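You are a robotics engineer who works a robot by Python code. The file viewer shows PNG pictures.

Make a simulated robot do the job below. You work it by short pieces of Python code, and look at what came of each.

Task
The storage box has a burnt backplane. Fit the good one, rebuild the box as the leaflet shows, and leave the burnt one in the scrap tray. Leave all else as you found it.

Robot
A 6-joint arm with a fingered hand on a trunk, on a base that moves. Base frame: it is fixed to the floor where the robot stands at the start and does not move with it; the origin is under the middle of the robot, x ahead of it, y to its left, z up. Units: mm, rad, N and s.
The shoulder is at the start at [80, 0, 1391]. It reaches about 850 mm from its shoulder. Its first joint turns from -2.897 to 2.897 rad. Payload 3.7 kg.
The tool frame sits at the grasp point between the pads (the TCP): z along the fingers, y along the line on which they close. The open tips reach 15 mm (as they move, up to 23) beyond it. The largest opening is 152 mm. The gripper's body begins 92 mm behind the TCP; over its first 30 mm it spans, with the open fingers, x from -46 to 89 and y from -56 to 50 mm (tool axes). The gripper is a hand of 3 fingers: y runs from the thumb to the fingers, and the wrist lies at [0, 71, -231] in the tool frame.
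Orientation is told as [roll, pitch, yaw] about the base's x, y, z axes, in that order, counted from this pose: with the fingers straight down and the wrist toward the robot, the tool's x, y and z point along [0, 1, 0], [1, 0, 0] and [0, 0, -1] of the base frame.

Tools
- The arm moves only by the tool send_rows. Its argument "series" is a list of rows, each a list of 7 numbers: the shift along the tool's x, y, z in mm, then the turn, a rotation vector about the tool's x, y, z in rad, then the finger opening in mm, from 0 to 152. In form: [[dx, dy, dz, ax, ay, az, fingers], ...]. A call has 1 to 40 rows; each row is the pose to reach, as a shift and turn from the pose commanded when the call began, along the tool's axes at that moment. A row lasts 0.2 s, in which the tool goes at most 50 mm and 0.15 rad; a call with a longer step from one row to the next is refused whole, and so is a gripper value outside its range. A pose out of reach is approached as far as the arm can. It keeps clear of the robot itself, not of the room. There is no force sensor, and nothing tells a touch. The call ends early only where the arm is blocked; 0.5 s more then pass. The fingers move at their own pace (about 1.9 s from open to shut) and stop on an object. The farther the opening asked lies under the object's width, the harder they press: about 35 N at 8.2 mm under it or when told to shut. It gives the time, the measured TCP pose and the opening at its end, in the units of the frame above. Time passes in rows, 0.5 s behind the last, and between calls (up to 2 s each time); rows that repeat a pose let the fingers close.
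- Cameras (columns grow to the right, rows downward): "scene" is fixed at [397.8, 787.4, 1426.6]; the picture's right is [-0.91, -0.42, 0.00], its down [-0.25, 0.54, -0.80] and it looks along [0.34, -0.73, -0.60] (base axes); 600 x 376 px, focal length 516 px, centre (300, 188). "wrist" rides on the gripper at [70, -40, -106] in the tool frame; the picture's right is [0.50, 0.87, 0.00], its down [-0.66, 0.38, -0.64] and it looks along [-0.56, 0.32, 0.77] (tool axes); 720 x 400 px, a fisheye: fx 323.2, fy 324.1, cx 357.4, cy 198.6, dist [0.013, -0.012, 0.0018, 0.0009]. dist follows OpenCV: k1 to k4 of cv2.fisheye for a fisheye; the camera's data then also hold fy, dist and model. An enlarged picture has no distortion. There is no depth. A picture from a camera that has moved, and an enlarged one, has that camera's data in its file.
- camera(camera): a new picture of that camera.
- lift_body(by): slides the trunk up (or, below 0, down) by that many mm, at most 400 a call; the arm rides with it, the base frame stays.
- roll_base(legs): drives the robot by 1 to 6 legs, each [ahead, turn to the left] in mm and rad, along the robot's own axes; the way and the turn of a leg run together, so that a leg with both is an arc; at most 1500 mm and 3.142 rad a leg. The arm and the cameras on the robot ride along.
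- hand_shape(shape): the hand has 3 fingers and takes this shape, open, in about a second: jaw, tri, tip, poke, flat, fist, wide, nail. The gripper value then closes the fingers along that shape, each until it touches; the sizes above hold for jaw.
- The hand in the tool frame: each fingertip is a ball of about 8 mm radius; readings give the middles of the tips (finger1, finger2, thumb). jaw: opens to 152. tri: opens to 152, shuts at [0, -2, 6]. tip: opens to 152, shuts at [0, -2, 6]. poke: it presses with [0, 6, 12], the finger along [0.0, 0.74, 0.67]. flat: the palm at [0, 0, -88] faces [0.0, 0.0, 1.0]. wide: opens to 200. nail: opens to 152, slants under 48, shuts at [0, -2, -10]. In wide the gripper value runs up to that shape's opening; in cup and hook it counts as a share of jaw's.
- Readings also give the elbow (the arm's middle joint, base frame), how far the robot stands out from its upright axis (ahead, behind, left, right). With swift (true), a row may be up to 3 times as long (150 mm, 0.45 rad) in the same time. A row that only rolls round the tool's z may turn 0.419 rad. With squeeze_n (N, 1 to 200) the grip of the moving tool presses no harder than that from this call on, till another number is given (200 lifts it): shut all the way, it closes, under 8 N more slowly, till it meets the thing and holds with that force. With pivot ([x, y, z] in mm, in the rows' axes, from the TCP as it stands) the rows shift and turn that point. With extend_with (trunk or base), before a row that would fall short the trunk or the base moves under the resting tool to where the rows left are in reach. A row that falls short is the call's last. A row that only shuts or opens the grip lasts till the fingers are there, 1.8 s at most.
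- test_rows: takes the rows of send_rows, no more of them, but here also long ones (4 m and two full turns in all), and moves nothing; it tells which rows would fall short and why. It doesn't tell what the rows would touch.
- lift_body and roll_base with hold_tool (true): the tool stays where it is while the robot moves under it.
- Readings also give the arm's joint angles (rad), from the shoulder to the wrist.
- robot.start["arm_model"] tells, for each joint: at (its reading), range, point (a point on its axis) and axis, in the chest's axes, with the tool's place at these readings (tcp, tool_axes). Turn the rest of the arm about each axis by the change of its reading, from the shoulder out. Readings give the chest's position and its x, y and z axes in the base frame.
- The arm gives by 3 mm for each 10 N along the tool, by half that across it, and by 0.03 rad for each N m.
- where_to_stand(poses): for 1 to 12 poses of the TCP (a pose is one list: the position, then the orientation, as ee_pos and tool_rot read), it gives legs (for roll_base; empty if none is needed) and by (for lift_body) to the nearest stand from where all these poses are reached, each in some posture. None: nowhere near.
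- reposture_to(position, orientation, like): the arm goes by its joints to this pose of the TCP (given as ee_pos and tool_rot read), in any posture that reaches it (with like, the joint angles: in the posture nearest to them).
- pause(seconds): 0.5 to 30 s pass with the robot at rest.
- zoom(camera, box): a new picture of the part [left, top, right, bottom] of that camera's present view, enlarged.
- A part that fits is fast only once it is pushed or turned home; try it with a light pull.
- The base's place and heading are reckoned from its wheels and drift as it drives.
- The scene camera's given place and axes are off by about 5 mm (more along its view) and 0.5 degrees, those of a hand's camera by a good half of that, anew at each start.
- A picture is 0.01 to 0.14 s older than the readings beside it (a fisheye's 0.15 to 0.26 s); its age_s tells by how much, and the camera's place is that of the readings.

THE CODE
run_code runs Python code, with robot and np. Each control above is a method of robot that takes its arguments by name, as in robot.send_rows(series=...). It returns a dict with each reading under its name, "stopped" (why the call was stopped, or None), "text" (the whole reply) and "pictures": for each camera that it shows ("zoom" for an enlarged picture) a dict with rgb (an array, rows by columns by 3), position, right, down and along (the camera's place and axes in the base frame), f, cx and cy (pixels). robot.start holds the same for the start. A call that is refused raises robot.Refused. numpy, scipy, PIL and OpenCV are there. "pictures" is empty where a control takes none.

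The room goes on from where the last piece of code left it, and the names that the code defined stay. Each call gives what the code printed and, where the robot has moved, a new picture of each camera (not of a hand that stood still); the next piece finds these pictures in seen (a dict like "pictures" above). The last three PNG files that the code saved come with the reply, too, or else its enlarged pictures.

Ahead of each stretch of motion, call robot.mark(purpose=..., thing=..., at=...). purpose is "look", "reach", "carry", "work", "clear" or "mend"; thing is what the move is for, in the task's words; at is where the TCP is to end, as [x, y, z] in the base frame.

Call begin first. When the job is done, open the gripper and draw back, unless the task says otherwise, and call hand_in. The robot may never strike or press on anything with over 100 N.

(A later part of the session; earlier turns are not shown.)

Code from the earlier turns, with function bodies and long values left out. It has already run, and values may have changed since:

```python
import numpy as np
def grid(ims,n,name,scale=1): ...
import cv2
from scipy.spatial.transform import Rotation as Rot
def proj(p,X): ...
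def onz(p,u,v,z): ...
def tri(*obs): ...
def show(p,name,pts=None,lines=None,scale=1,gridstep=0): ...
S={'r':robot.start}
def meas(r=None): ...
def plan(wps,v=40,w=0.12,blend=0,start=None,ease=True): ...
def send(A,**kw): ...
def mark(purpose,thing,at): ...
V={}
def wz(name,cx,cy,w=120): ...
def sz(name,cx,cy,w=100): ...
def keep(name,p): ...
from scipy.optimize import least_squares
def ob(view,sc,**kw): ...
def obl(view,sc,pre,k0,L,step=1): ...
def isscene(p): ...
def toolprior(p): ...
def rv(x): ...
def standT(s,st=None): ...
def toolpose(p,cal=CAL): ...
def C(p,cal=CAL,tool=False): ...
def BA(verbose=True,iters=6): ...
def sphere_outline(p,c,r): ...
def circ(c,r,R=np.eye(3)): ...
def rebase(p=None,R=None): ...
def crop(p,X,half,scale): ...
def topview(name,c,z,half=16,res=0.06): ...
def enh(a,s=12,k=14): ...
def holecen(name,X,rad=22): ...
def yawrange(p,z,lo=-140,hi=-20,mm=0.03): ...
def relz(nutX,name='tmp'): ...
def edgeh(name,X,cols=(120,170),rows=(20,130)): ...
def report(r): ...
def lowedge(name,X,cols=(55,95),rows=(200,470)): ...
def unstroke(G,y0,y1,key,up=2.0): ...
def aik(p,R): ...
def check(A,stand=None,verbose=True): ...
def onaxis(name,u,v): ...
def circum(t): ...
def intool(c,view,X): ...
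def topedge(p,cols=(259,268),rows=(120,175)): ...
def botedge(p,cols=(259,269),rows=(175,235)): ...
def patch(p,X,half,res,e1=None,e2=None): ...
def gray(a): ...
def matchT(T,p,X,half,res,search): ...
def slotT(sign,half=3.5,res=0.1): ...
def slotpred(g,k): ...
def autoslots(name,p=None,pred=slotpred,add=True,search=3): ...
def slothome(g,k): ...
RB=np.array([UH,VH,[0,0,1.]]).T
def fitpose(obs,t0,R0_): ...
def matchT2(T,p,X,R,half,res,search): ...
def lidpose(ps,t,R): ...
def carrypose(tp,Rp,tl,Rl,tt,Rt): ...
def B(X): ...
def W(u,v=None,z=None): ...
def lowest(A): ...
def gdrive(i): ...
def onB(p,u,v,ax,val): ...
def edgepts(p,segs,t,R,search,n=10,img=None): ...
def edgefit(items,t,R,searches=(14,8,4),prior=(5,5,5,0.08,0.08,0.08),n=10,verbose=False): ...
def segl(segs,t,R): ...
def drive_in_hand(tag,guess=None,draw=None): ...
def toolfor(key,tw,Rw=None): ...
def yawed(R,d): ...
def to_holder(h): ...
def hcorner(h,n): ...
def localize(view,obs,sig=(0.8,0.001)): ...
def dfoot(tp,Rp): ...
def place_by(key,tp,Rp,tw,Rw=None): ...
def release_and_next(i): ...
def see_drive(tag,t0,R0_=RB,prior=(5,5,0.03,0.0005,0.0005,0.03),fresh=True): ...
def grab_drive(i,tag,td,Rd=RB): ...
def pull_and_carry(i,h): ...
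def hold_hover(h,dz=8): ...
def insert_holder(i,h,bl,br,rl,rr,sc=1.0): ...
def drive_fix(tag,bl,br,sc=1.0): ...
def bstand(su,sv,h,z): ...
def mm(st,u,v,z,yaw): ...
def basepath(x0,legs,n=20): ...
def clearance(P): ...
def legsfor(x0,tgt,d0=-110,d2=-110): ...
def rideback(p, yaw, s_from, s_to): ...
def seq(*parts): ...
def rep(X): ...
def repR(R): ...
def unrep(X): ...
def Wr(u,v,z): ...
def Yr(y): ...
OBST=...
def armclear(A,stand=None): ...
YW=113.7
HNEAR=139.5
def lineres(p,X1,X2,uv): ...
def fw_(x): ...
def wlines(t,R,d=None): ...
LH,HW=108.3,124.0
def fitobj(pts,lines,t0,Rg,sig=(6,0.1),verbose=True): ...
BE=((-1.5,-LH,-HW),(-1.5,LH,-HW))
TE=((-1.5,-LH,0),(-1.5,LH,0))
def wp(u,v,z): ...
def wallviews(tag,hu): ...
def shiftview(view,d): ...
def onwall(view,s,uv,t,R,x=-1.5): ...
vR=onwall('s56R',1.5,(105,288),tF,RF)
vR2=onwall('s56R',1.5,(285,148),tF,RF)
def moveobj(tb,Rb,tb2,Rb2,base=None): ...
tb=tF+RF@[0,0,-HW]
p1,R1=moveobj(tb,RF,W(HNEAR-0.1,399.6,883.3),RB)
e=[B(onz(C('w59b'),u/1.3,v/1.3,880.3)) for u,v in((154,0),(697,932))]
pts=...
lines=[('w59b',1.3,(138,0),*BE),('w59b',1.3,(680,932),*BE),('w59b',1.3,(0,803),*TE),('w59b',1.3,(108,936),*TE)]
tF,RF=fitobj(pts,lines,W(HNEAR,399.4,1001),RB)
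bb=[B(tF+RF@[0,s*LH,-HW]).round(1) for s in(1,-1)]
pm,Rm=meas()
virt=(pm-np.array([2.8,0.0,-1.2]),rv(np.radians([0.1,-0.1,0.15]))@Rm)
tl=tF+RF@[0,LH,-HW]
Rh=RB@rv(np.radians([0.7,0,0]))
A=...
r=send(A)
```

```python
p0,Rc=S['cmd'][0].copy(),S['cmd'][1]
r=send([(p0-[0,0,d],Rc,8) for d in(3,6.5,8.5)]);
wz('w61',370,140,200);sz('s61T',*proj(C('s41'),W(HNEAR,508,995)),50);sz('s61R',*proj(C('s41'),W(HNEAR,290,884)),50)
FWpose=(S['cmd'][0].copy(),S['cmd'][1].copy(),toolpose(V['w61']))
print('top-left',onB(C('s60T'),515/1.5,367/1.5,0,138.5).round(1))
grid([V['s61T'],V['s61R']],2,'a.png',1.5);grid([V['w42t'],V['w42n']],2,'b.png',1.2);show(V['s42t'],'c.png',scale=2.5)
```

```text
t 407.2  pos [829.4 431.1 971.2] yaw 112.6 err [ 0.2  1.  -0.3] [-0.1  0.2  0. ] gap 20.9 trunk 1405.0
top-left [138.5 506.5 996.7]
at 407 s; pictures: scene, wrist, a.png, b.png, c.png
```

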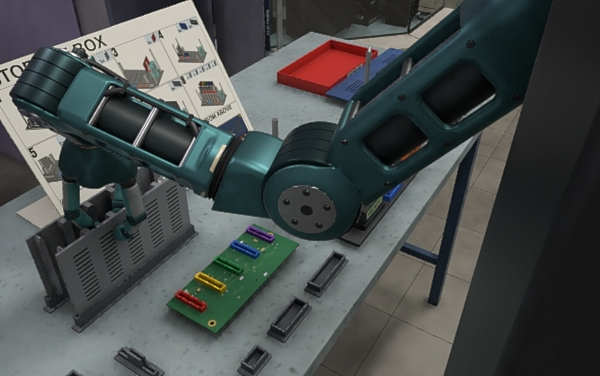

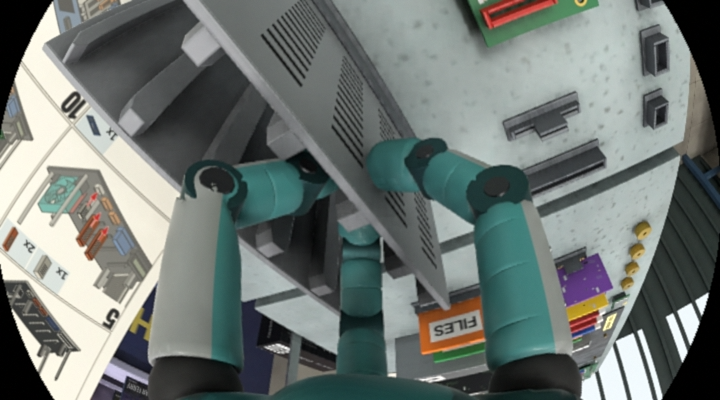

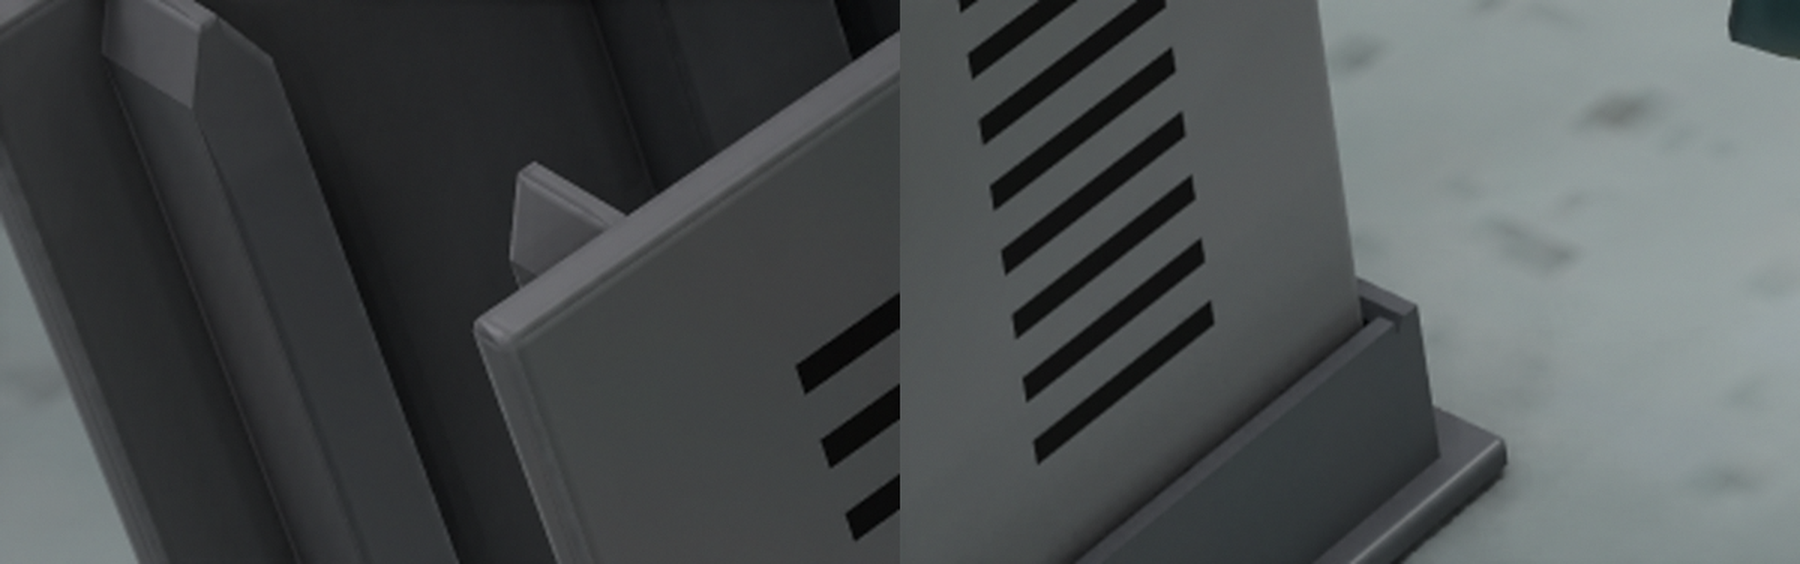

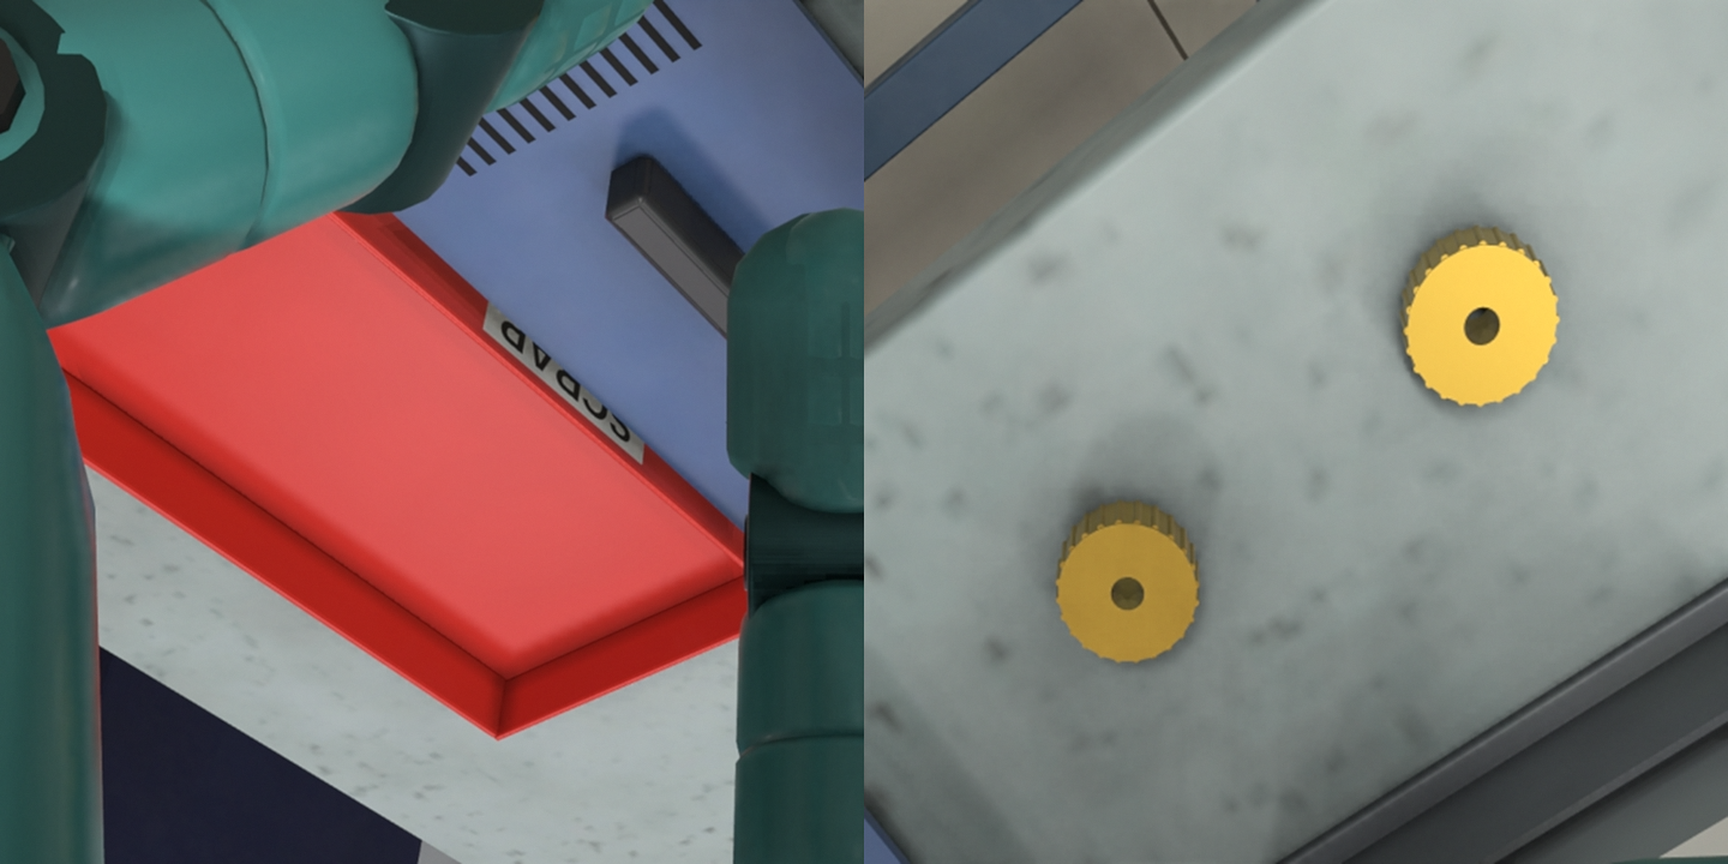

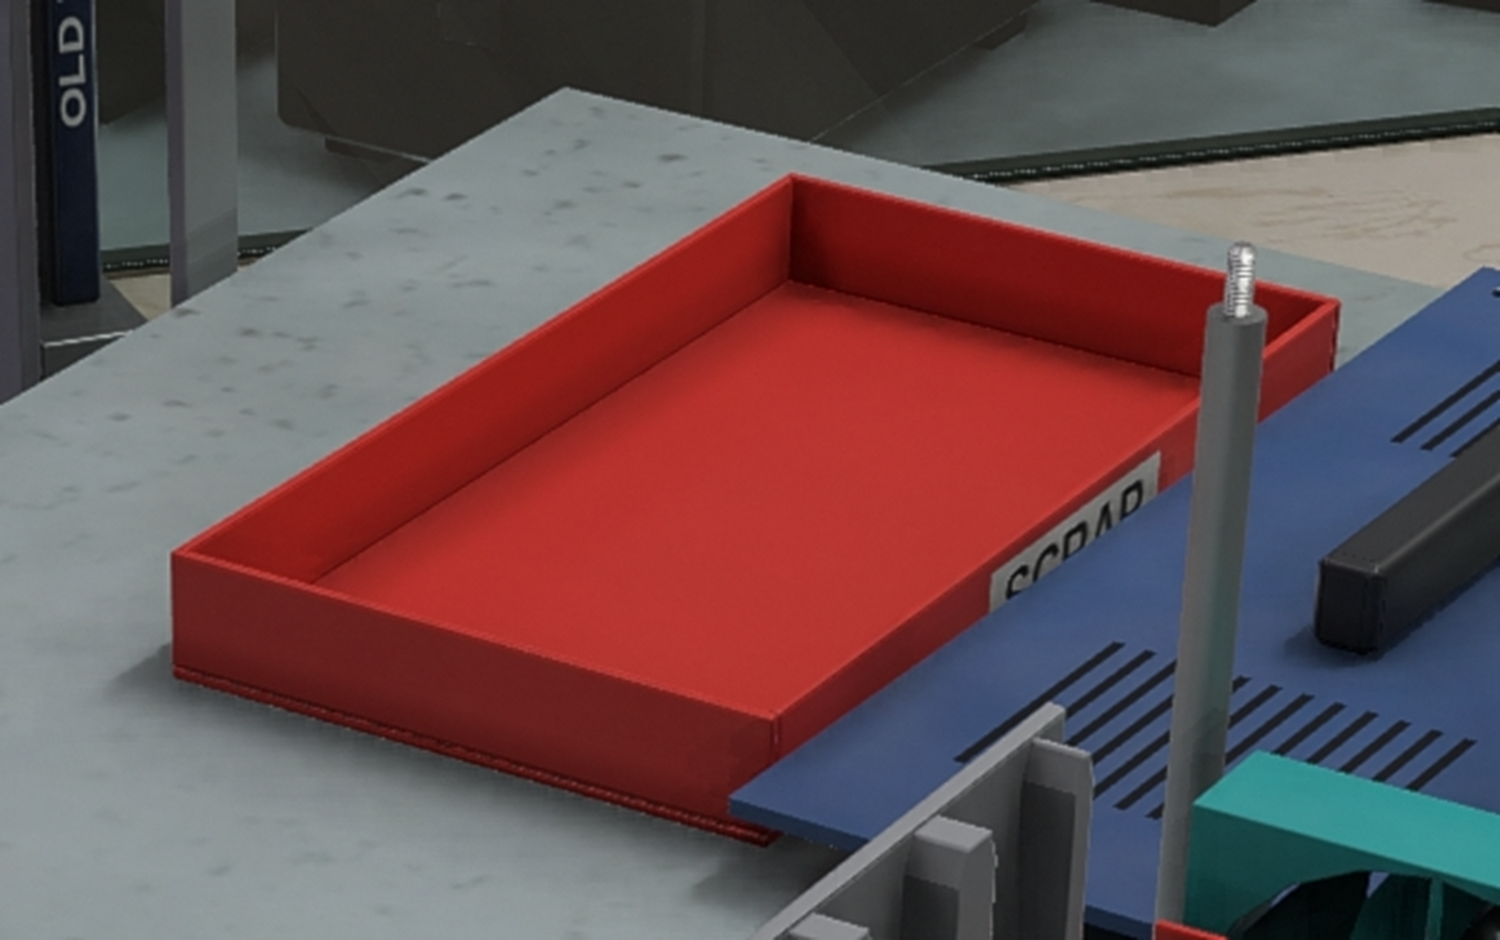

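```python
p0,Rc=S['cmd'][0].copy(),S['cmd'][1]
mark('clear','front wall',p0+[0,0,45])
send([(p0,Rc,25)]);send(plan([(p0+[0,0,45],)],v=24,ease=False))
sz('s62T',*proj(C('s41'),W(HNEAR,508,995)),50);wz('w62',360,110,200)
X,e=tri((C('s42t'),171/2.5,552/2.5),(C('w42t'),499/1.2,740/1.2));print(B(X),e)
zt=X[2];print([B(onz(C('s42t'),u/2.5,v/2.5,zt)).round(1) for u,v in((171,552),(793,173),(1340,301),(777,717))])
X,e=tri((C('s42t'),791/2.5,279/2.5),(C('s42t'),791/2.5+1,279/2.5)) if 0 else (None,None)
print(onB(C('s42t'),791/2.5,279/2.5,1,B(onz(C('s42t'),793/2.5,173/2.5,zt))[1]+2),B(onz(C('w42t'),504/1.2,679/1.2,863)))
print('nuts',[B(onz(C('w42n'),u/1.2,v/1.2,874.6)).round(1) for u,v in((1482-864,326),(1128-864,593))])
```

```text
t 407.9  pos [830.7 432.  970.9] yaw 112.6 err [ 1.5  1.9 -0.6] [-0.1  0.2  0. ] gap 23.7 trunk 1405.0
t 408.8  pos [ 828.4  430.8 1016.8] yaw 112.6 err [-0.8  0.7  0.3] [-0.2  0.1  0. ] gap 23.2 trunk 1405.0
[ 347.23 -257.25  888.9 ] [0.7, 0.7]
[array([ 348.4, -258.2,  888.9]), array([ 347.9, -527.9,  888.9]), array([ 199.2, -527.2,  888.9]), array([ 198.4, -259.4,  888.9])]
[ 346.1  -525.87  862.86] [ 345.02 -261.46  863.  ]
nuts [array([ -88.8, -569.2,  874.6]), array([ -17. , -566.8,  874.6])]
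at 409 s; pictures: scene, wrist, 561_zoom.png, 562_zoom.png
```

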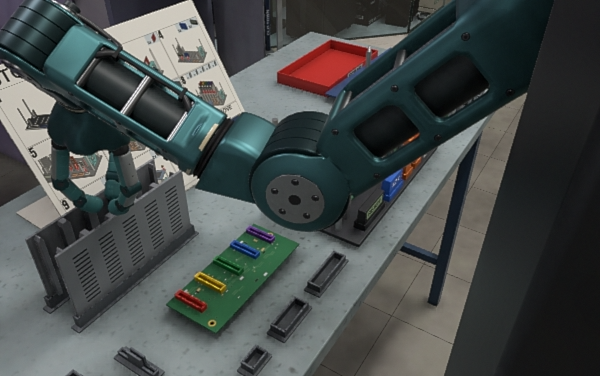

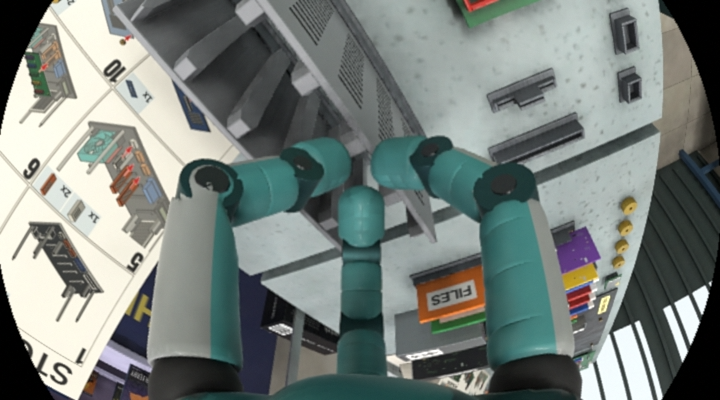

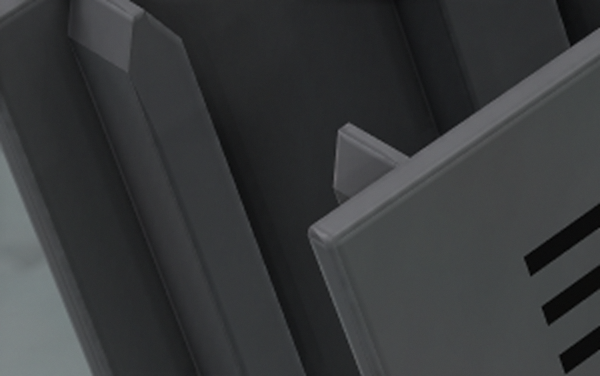

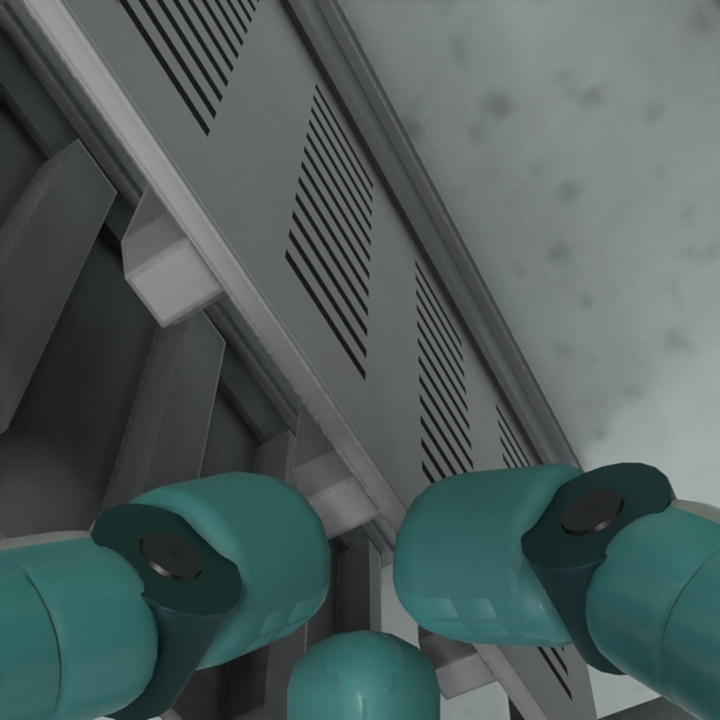

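```python
cs=C('s42b');zb=878.8
for nm,uv in dict(gFLb=(815,450),gFRb=(859,403),gBLb=(572,329),yFLb=(650,619),yFRb=(696,568),yBLb=(400,487),rFLb=(470,800),bFLb=(972,298),hole=(563,893)).items(): print(nm,B(onz(cs,uv[0]/2.5,uv[1]/2.5,zb)).round(1))
print('top',onB(cs,648/2.5,585/2.5,1,B(onz(cs,650/2.5,619/2.5,zb))[1]).round(1),onB(cs,693/2.5,537/2.5,1,B(onz(cs,696/2.5,568/2.5,zb))[1]).round(1))
res=[]
for su in(-380,-360,-340,-320,-300):
  for sv in range(-200,-40,20):
    def zr(P,ys): 
        return [z for z in range(1100,1480,25) if any(all(mm(bstand(su,sv,-90,z),*p,y)>0.08 for p in P) for y in ys)]
    a=zr([(0,19.5,889),(0,19.5,970),(80,19.5,970)],[113.7]);b=zr([(255,-378,876),(255,-378,925)],[113.7,107])
    if a and b: print(su,sv,(a[0],a[-1]),(b[0],b[-1]))
```

```text
gFLb [  6.9 334.5 878.8]
gFRb [  7.3 322.9 878.8]
gBLb [ 55.1 334.6 878.8]
yFLb [  6.4 374.7 878.8]
yFRb [  7.  363.2 878.8]
yBLb [ 55.1 374.7 878.8]
rFLb [  6.2 414.8 878.8]
bFLb [  6.3 294.8 878.8]
hole [-15.6 420.3 878.8]
top [  5.9 374.7 886.4] [  6.9 363.2 885.6]
-360 -200 (1475, 1475) (1100, 1225)
-360 -180 (1475, 1475) (1100, 1200)
-360 -160 (1450, 1475) (1100, 1175)
-340 -200 (1475, 1475) (1100, 1300)
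-340 -180 (1475, 1475) (1100, 1275)
-340 -160 (1475, 1475) (1100, 1275)
-340 -140 (1475, 1475) (1100, 1250)
-340 -120 (1450, 1475) (1100, 1225)
-340 -100 (1450, 1475) (1100, 1175)
-320 -140 (1475, 1475) (1100, 1300)
-320 -120 (1475, 1475) (1100, 1300)
-320 -100 (1475, 1475) (1100, 1275)
-320 -80 (1450, 1475) (1100, 1250)
-320 -60 (1450, 1475) (1100, 1200)
-300 -120 (1475, 1475) (1100, 1350)
-300 -100 (1475, 1475) (1100, 1325)
-300 -80 (1475, 1475) (1100, 1300)
-300 -60 (1450, 1475) (1100, 1275)
at 409 s; pictures: none, as the robot has not moved
```

```python
MK={'w':[(790,300),(689,483),(877,339),(1064,435),(841,470),(814,650),(1176,154),(1157,187),(955,367),(683,416),(703,592)],
't':[(532,437),(568,454),(994,195),(970,119),(1039,202),(961,405),(752,446),(660,628),(479,583),(338,741)],
'd':[(878,142),(716,263),(705,513),(980,490),(1049,229),(1106,334),(743,547),(665,652),(584,653),(540,672),(525,807),(601,843)]}
tG,RG=W(14.5,328.9,878.8),RB@rv([0,0,np.radians(-0.25)])
BM=[(k,RG.T@(onz(C('s42b'),u/2.5,v/2.5,878.8)-tG)) for k,L_ in MK.items() for u,v in L_]
HL=RG.T@(onz(C('s42b'),563/2.5,893/2.5,878.8)-tG)
def blobs(p,t,R,rad,only=None):
    im=p['rgb'].astype(np.float32);out=[];h,w=im.shape[:2]
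    for i,(k,m) in enumerate(BM):
        if only is not None and i not in only: continue
        X=t+R@m
        if (X-p['position'])@p['along']<20: continue
        g=np.arange(-rad-4,rad+4.01,0.2);UU,VV=np.meshgrid(g,g)
        uv=proj(p,t+(m+np.stack([UU.ravel(),VV.ravel(),0*UU.ravel()],1))@R.T).astype(np.float32)-0.5
        c=proj(p,X)
        if c.min()<12 or c[0]>w-12 or c[1]>h-12: continue
        q=cv2.remap(im,uv[:,0].reshape(UU.shape),uv[:,1].reshape(UU.shape),cv2.INTER_LINEAR)+3
        r_,g_,b_=q[...,0],q[...,1],q[...,2]
        green=(g_>1.22*r_)&(g_>1.15*b_)&(b_<1.75*r_+8)
        if green.mean()<0.3: continue
        bg=np.median(q[green],0)
        if k=='w': mk=(r_>0.5*(bg[0]+bg[1]*1.55))&(b_>0.85*r_)&(g_<1.25*r_)
        elif k=='t': mk=(r_>0.5*(bg[0]+bg[1]*1.5))&(b_<0.8*r_)&(b_>0.35*r_)
        else: mk=(g_<0.74*bg[1])&(g_<1.35*r_)
        n,lab,st,cen=cv2.connectedComponentsWithStats(mk.astype(np.uint8));bst=None
        for j in range(1,n):
            x0,y0,ww,hh,a=st[j]
            if a*0.04<2.5 or a*0.04>55 or x0==0 or y0==0 or x0+ww==len(g) or y0+hh==len(g) or a<0.7*ww*hh: continue
            d=g[0]+cen[j]*0.2
            if np.linalg.norm(d)<rad and(bst is None or np.linalg.norm(d)<np.linalg.norm(bst)): bst=d
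        if bst is not None: out.append((i,proj(p,t+R@(m+[bst[0],bst[1],0])),bst))
    return out
def boardpose(ps,t,R,rads=(4,2,1.2),sig=(4,4,4,.05,.05,.05),extra=[],only=None):
    t0,Rg=t.copy(),R.copy()
    for rad in rads:
        ob_=[(p,BM[i][1],uv) for p in ps for i,uv,d in blobs(p,t,R,rad,only)]+extra
        def f(x):
            tt,RR=t0+x[:3],rv(x[3:])@Rg
            return np.concatenate([(proj(p,tt+RR@m)-uv)*((tt+RR@m-p['position'])@p['along'])/p['f']/0.2 for p,m,uv in ob_]+[x/np.array(sig)])
        s=least_squares(f,np.zeros(6),x_scale=[1,1,1,.01,.01,.01],loss='soft_l1');t,R=t0+s.x[:3],rv(s.x[3:])@Rg
    sd=np.sqrt(np.diag(np.linalg.inv(s.jac.T@s.jac)))
    print('board',B(t).round(1),np.degrees(Rot.from_matrix(RB.T@R).as_rotvec()).round(2),'n',len(ob_),'rms mm %.2f'%(0.2*np.sqrt(np.mean(s.fun[:-6]**2))),'sd',sd[:3].round(1),np.degrees(sd[3:]).round(2))
    return t,R
# refine the model on the good board's picture
for i,uv,d in blobs(C('s42b'),tG,RG,1.5): BM[i]=(BM[i][0],BM[i][1]+[d[0],d[1],0]);print(i,d.round(1),end=' ')
print()
tX,RX=boardpose([C(n) for n in('w44r','w44p','w43r','w43p','w45','w46','w52b','s54')],W(-0.6,19.3,876.1),RB)
HR=RX.T@(onz(C('w52b'),523/1.3,282/1.3,tX[2])-tX);print(HL,HR,RX.T@(onz(C('w44p'),643/1.25,438/1.25,tX[2])-tX))
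for n in('w44r','w45','w46','w52b','s54'): boardpose([C(n)],tX,RX,sig=(4,4,4,.002,.002,.01))
```

```text
0 [-0.1  0. ] 1 [-0.2  0. ] 2 [-0.  -0.1] 3 [ 0.  -0.1] 4 [-0.1  0.3] 5 [-0.  -0.2] 6 [ 0. -0.] 7 [-0.  0.] 8 [-0.1  0. ] 9 [-0. -0.] 10 [-0.  -0.1] 11 [-0.1  0. ] 12 [-0.1  0.1] 13 [-0.2  0.1] 14 [-0.  -0.1] 15 [-0.  -0.1] 16 [ 0.1 -0.1] 17 [-0.  -0.1] 18 [-0.1  0. ] 19 [ 0.  -0.1] 20 [-0.  0.] 21 [-0.  -0.1] 24 [-0.1  0. ] 25 [-0.1  0.2] 
board [ -0.7  18.5 877.7] [ 0.53 -0.55 -0.35] n 68 rms mm 0.29 sd [0.  0.1 0.2] [0.21 0.39 0.06]
[-30.49  91.26   0.  ] [  6.24 -91.3    0.78] [-30.88  91.6   -0.55]
board [ -0.6  18.4 877.9] [ 0.52 -0.55 -0.39] n 10 rms mm 0.06 sd [0.1 0.2 0.7] [0.11 0.11 0.12]
board [ -0.7  18.9 876.8] [ 0.51 -0.54 -0.31] n 10 rms mm 0.09 sd [0.1 0.4 0.8] [0.12 0.11 0.18]
board [ -1.3  19.2 878.3] [ 0.53 -0.54 -0.44] n 9 rms mm 0.25 sd [0.1 0.3 0.8] [0.11 0.12 0.18]
board [ -1.4  18.1 879.1] [ 0.5  -0.52 -0.22] n 13 rms mm 0.10 sd [0.2 0.1 0.4] [0.12 0.12 0.1 ]
board [ -2.   21.7 881.9] [ 0.46 -0.54 -0.19] n 6 rms mm 0.29 sd [1.1 3.4 2.4] [0.13 0.12 0.2 ]
at 409 s; pictures: none, as the robot has not moved
```

```python
OBST=[o for o in OBST if o[:2] not in((-53,20),(-53,127))]
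PX=Wr(0,18.8,889)
A=plan([(Wr(140,330,1050),Yr(YW)),(Wr(105,150,1078),),(Wr(45,50,1050),),(Wr(5,19,985),),(Wr(0,18.8,945),),(Wr(0,18.8,915),None,24)],v=42,blend=0.5)
assert check(A);print(armclear(A),[B(a[0]).round().tolist() for a in A])
mark('reach','burnt backplane',PX);r=send(A)
wz('w63a',330,60,200);wz('w63b',450,120,200);sz('s63',335,175,110)
tX,RX=boardpose([C('w63a'),C('w63b')],W(-0.7,18.6,877),RB,sig=(4,4,4,.004,.004,.02))
t,R=toolpose(V['w63a']);print(B(t),RX.T@(t-tX))
grid([show(C(n),None,[tX+RX@m for k,m in BM]) for n in('w63a','w63b')],2,'a.png',1.3);show(V['s63'],'b.png',scale=2)
```

```text
rows 16 min margin 0.17 at 3 max joint step 0.12
(94, 15, (-60.5, 161.6, 1050), [-241.0, 233.0, 1093.0]) [[143.0, 400.0, 1023.0], [142.0, 370.0, 1034.0], [141.0, 333.0, 1047.0], [136.0, 296.0, 1055.0], [128.0, 259.0, 1061.0], [121.0, 221.0, 1067.0], [114.0, 184.0, 1073.0], [104.0, 147.0, 1076.0], [86.0, 114.0, 1068.0], [67.0, 82.0, 1059.0], [48.0, 52.0, 1048.0], [29.0, 35.0, 1021.0], [11.0, 21.0, 990.0], [3.0, 17.0, 954.0], [2.0, 17.0, 927.0], [2.0, 17.0, 915.0]]
t 412.5  pos [646.5  48.9 914.1] yaw 113.6 err [ 1.3  0.1 -0.9] [-0.2  0.1 -0.2] gap 25.1 trunk 1405.0
board [ -0.3  17.5 879.4] [-0.05 -0.06 -0.22] n 18 rms mm 0.08 sd [0.1 0.1 0.2] [0.16 0.22 0.07]
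[  1.11  18.76 913.66] [ 1.45  1.28 34.25]
at 412 s; pictures: scene, wrist, a.png, b.png
```

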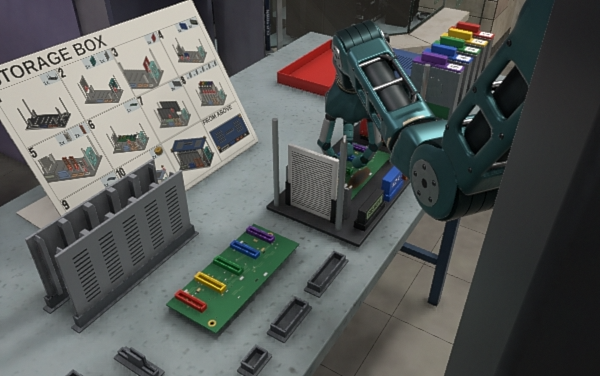

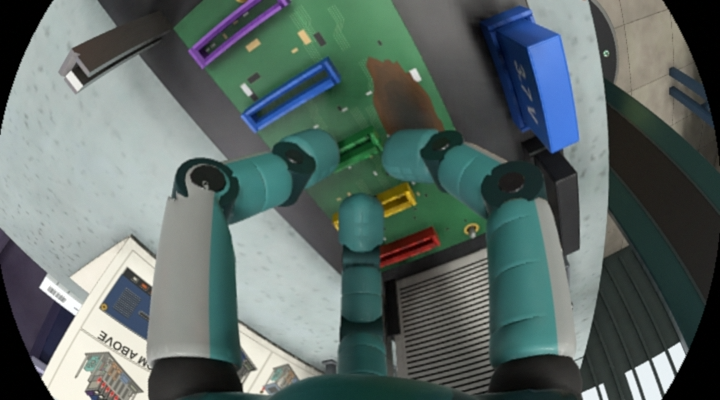

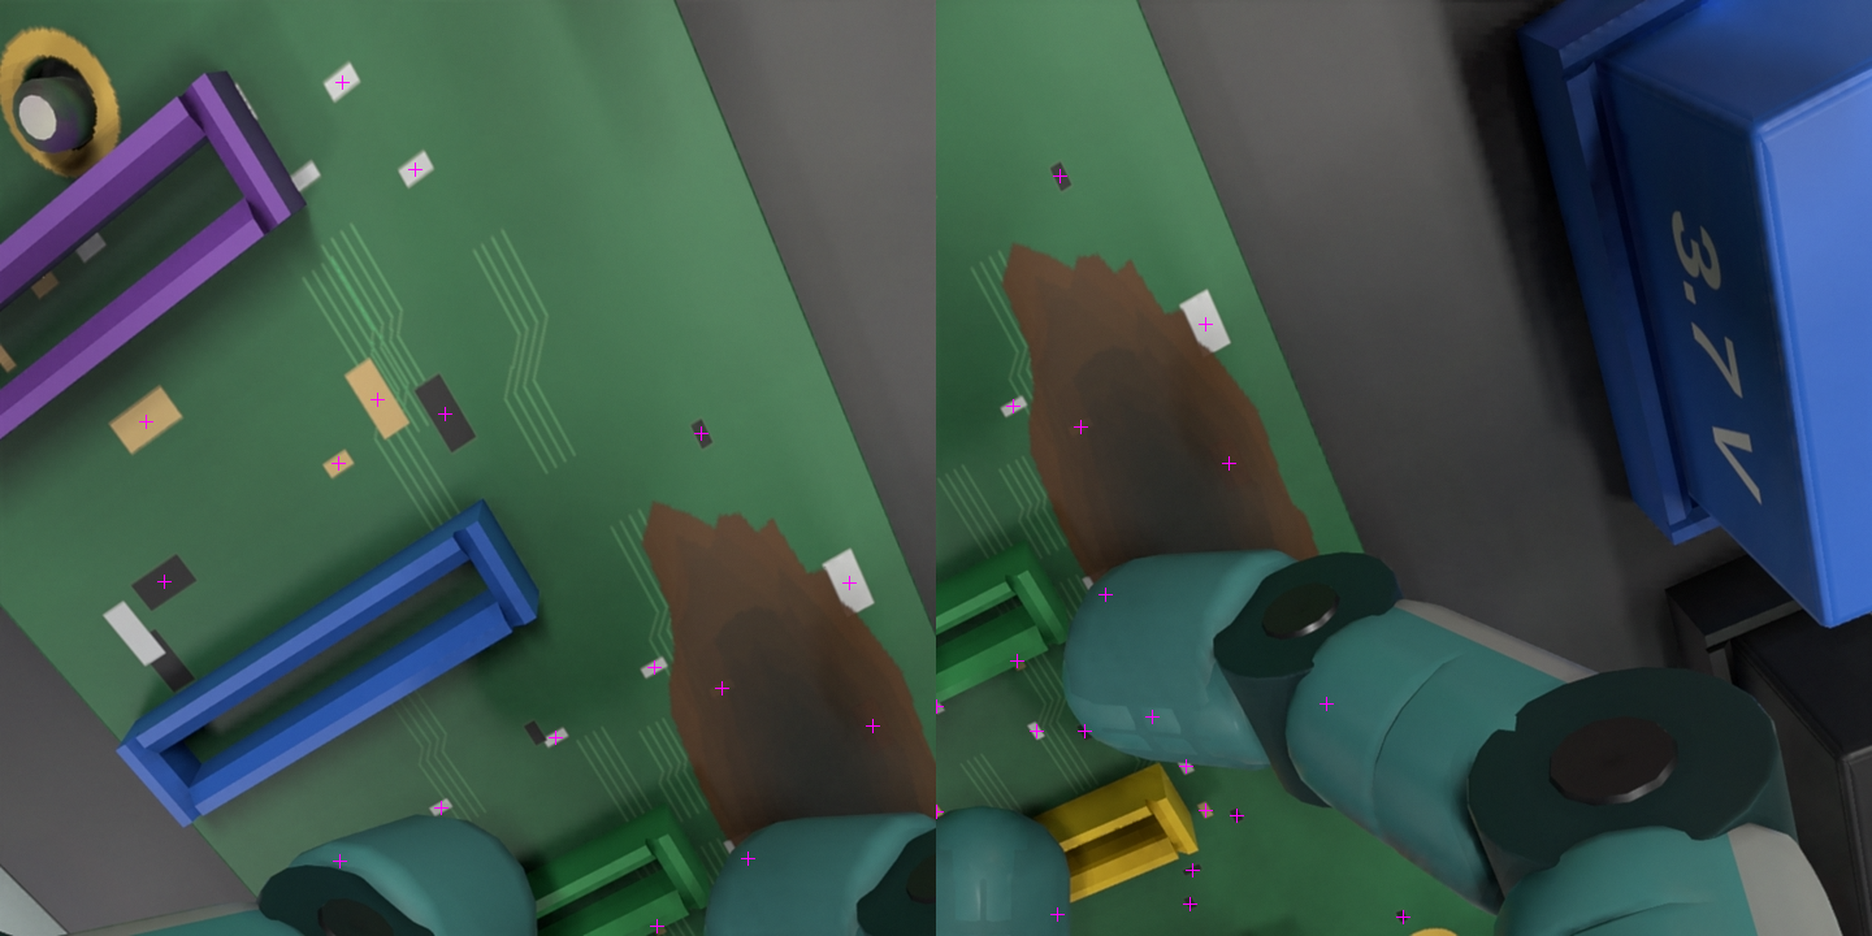

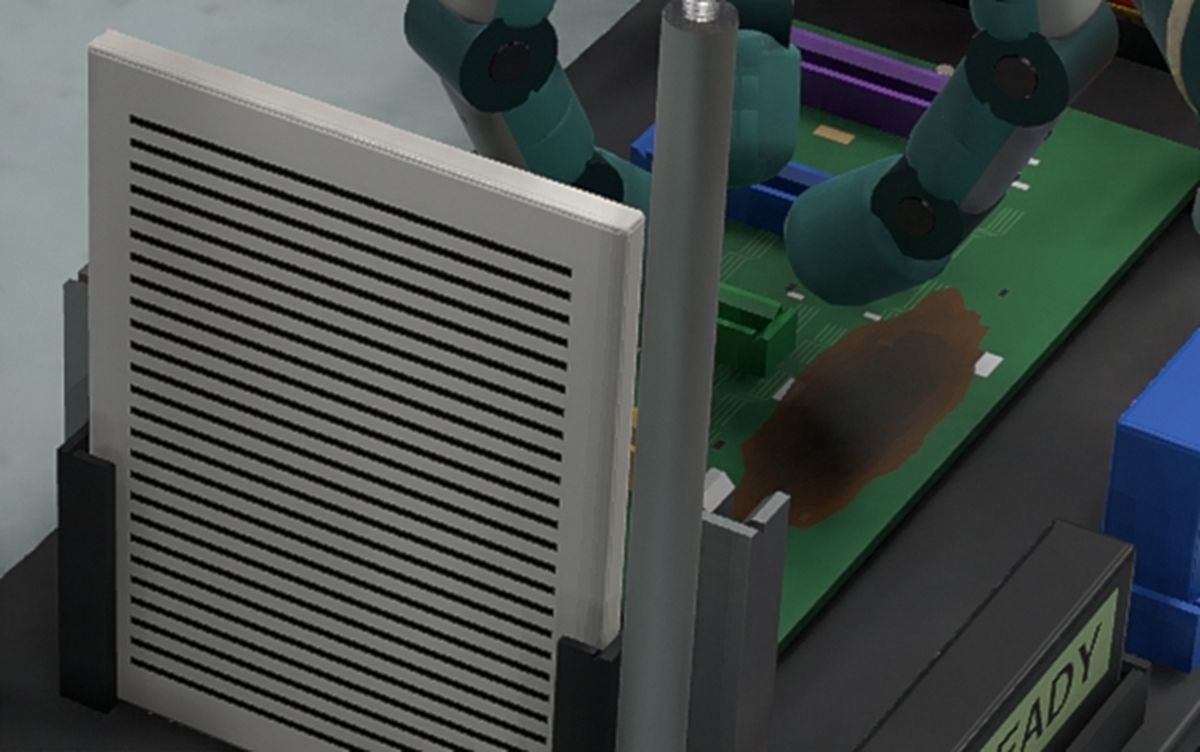

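```python
wz('w63P',265,0,80);wz('w63Q',472,228,60);wz('w63G',110,55,130)
p1=S['cmd'][0]+RB@[-0.8,-1.5,-22.5];Rc=S['cmd'][1]
r=send([(p1+[0,0,d],Rc,24) for d in(15,7,2,0)]);print(r['fingertips'])
wz('w64a',330,90,200);wz('w64b',370,170,130);sz('s64',345,175,70)
t1,R1=boardpose([C('w64a')],tX,RX,sig=(4,4,4,.002,.002,.01))
t,R=toolpose(V['w64a']);print(B(t),R1.T@(t-t1))
show(V['w64b'],'a.png',scale=1.3);show(V['s64'],'b.png',scale=2)
```

```text
t 413.4  pos [645.5  47.1 894.7] yaw 113.7 err [ 1.3 -0.3  2.2] [-0.3 -0.1  0. ] gap 23.3 trunk 1406.5
[[19.3, 10.4, 6.2], [-17.4, 10.2, 6.4], [0.1, -20.3, 5.6]]
board [ -1.1  18.2 879.1] [-0.06 -0.08 -0.09] n 9 rms mm 0.07 sd [0.2 0.1 0.3] [0.11 0.11 0.16]
[  0.48  17.47 894.43] [ 1.61 -0.71 15.31]
at 413 s; pictures: scene, wrist, a.png, b.png
```

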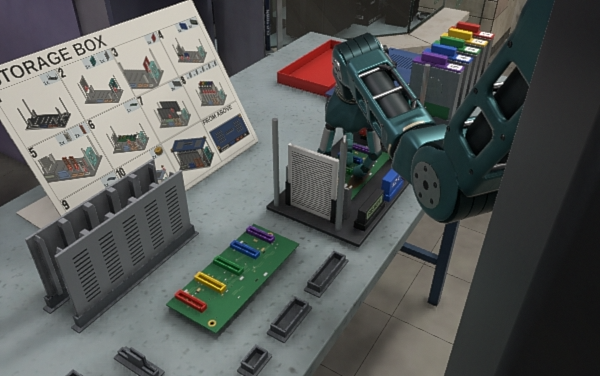

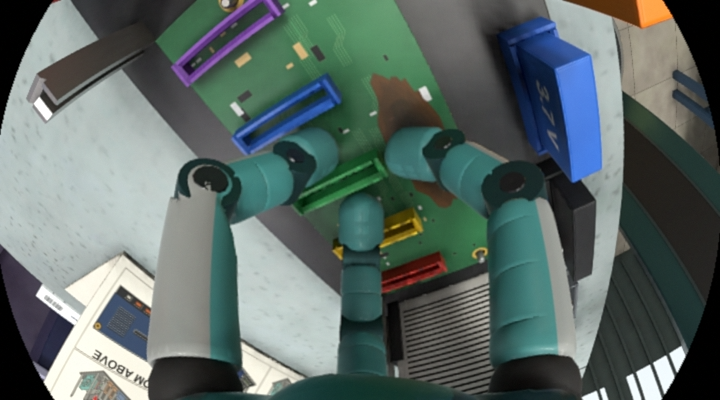

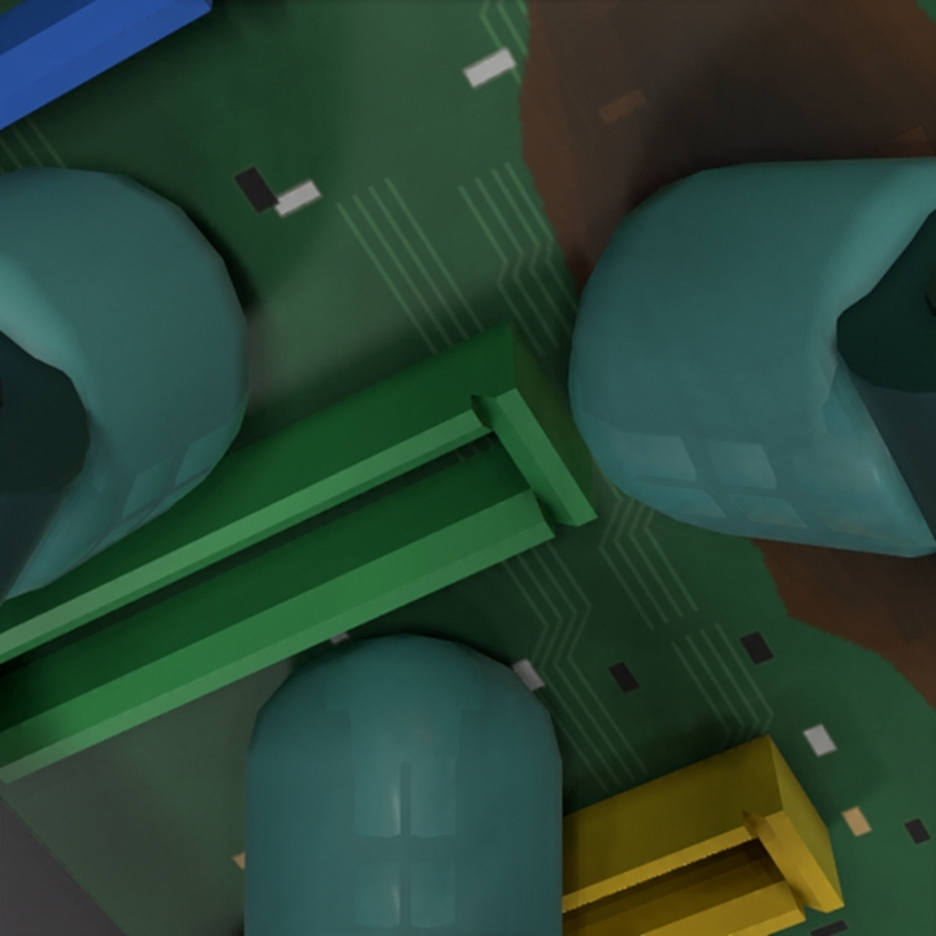

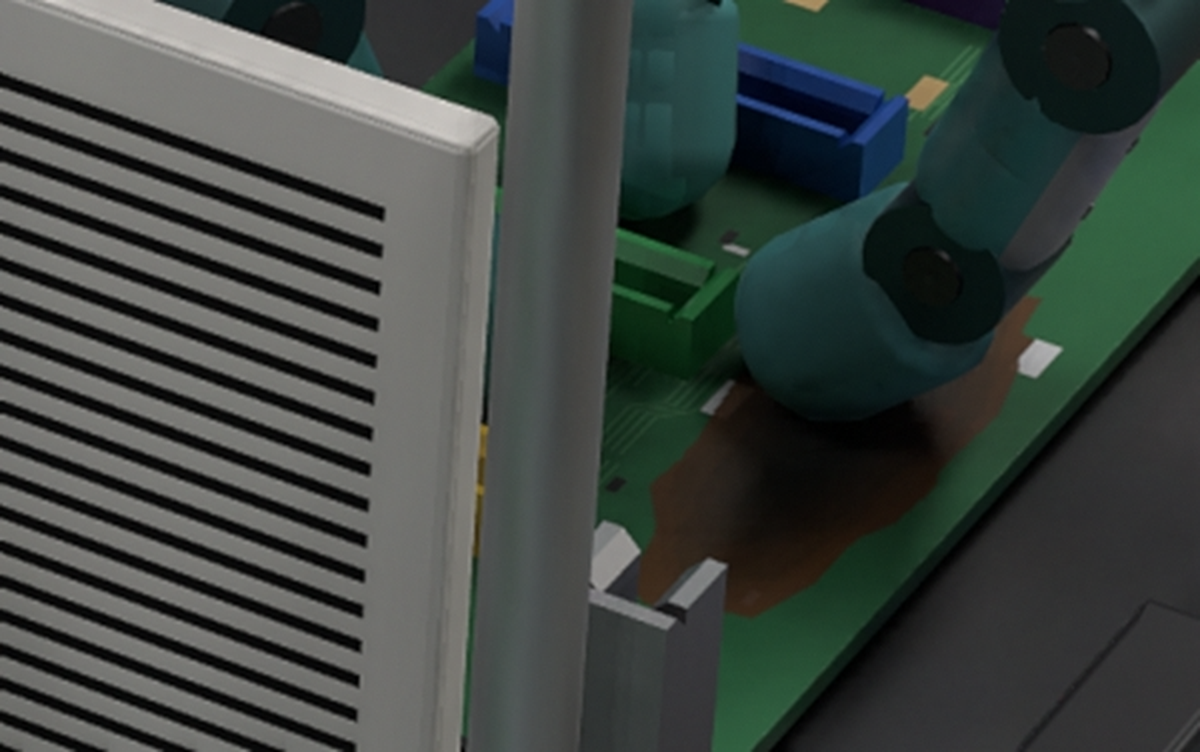

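```python
p1,Rc=S['cmd'][0].copy(),S['cmd'][1]
r=send([(p1,Rc,8)],squeeze_n=14);print(r['fingertips'])
wz('w65a',330,90,200);wz('w65b',370,170,130);sz('s65',345,175,70)
t1,R1=boardpose([C('w65a')],tX,RX,sig=(4,4,4,.002,.002,.01))
t,R=toolpose(V['w65a']);print(B(t),R1.T@(t-t1),[(R1.T@(t+R@np.array(f)-t1)).round(1) for f in r['fingertips']])
show(V['w65b'],'a.png',scale=1.3);show(V['s65'],'b.png',scale=2)
```

```text
t 414.1  pos [645.4  47.4 894.9] yaw 113.7 err [ 1.2 -0.   2.4] [-0.3 -0.1  0. ] gap 12.6 trunk 1406.4
[[13.9, 7.0, 6.3], [-13.6, 7.7, 5.7], [0.9, -13.0, 6.1]]
board [ -1.6  18.7 879.3] [-0.05 -0.06 -0.24] n 9 rms mm 0.04 sd [0.2 0.1 0.3] [0.11 0.11 0.15]
[  0.32  17.73 894.63] [ 1.98 -0.96 15.29] [array([-13.6,  -1.9,   9. ]), array([ 9.8, 12.5,  9.5]), array([  7.7, -12.7,   9.2])]
at 414 s; pictures: scene, wrist, a.png, b.png
```

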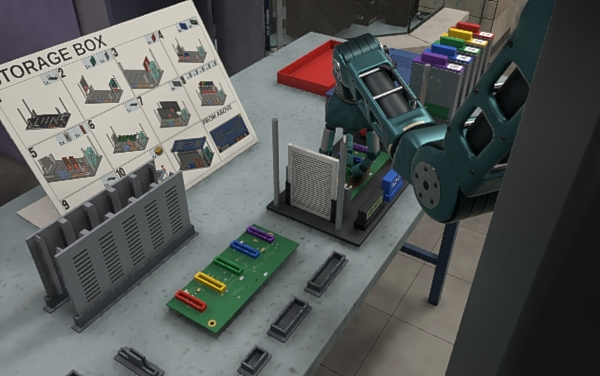

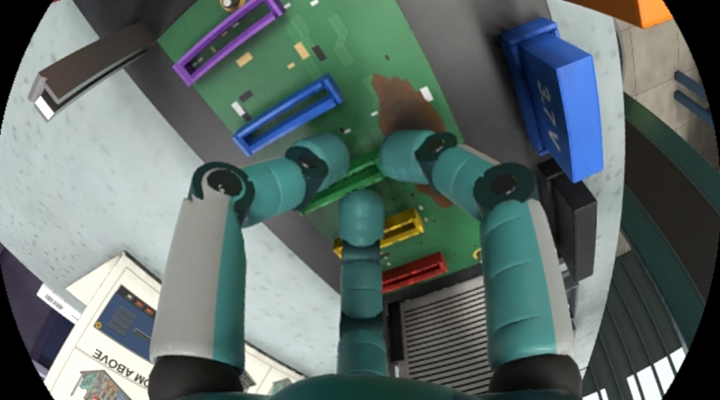

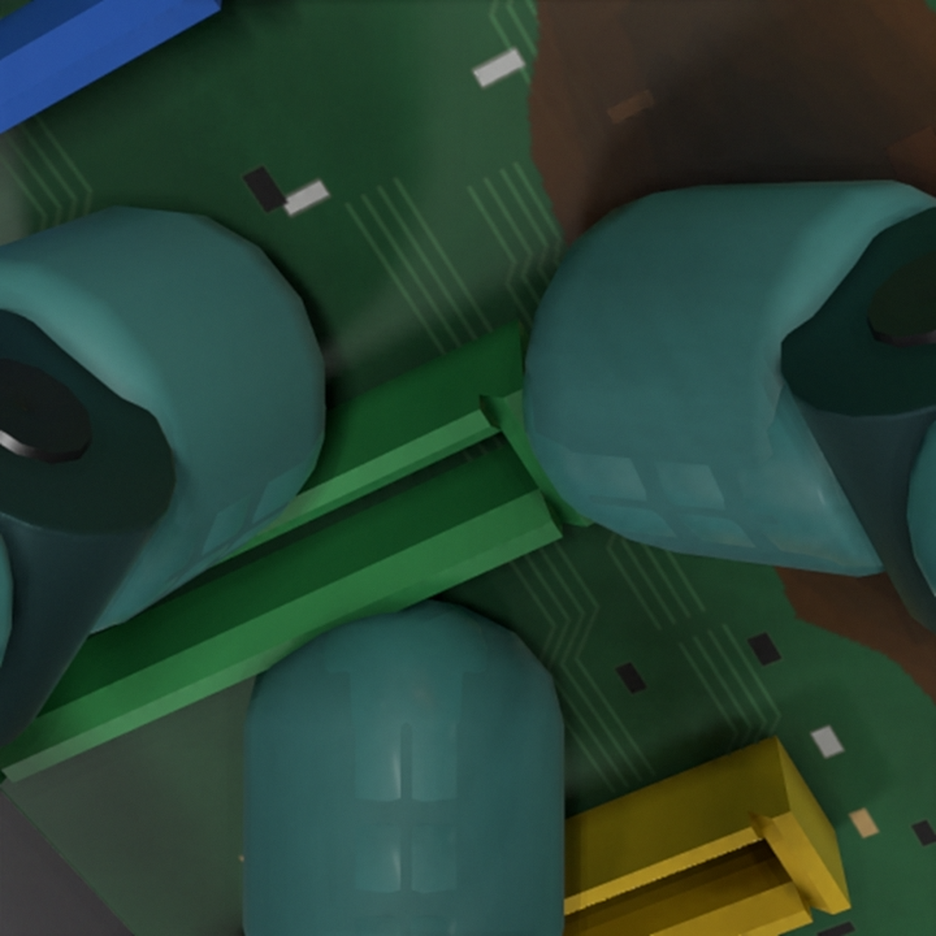

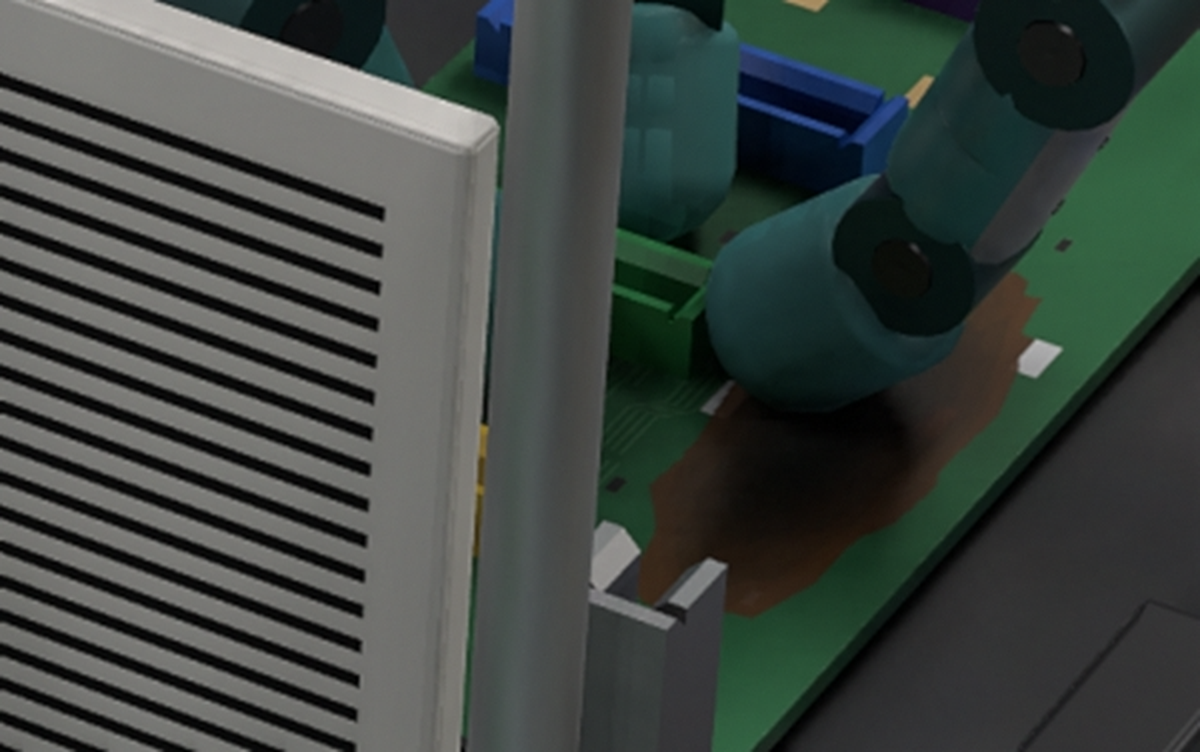

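```python
PT=Wr(262,-390,880)
mark('carry','burnt backplane',PT)
r=send([(p1+[0,0,d],Rc,8) for d in(3,5,7.5,10,13,17,22)]);print(r['fingertips'])
wz('w66a',330,90,200);wz('w66b',450,220,160);sz('s66',355,170,100)
t,R=toolpose(V['w66a']);t0_,R0__=toolpose(V['w65a'])
tg,Rg=t+R@R0__.T@(t1-t0_),R@R0__.T@R1
t2,R2=boardpose([C('w66a'),C('w66b')],tg,Rg,rads=(6,3,1.2),sig=(6,6,6,.1,.1,.05))
print(B(t),R2.T@(t-t2))
grid([show(C(n),None,[t2+R2@m for k,m in BM]) for n in('w66a','w66b')],2,'a.png',1.2);show(V['s66'],'b.png',scale=2)
```

```text
t 415.9  pos [644.9  51.  912.7] yaw 113.7 err [ 0.7  3.6 -1.8] [0.2 0.4 0. ] gap 13.1 trunk 1406.4
[[7.4, 3.7, 3.2], [-10.4, 5.5, 5.5], [-0.2, -8.3, 2.9]]
board [  2.   20.  894.5] [-7.46  0.03  0.43] n 10 rms mm 0.06 sd [0.2 0.1 0.3] [0.59 0.49 0.18]
[ -0.28  21.02 912.99] [-2.31 -1.42 18.41]
at 416 s; pictures: scene, wrist, a.png, b.png
```

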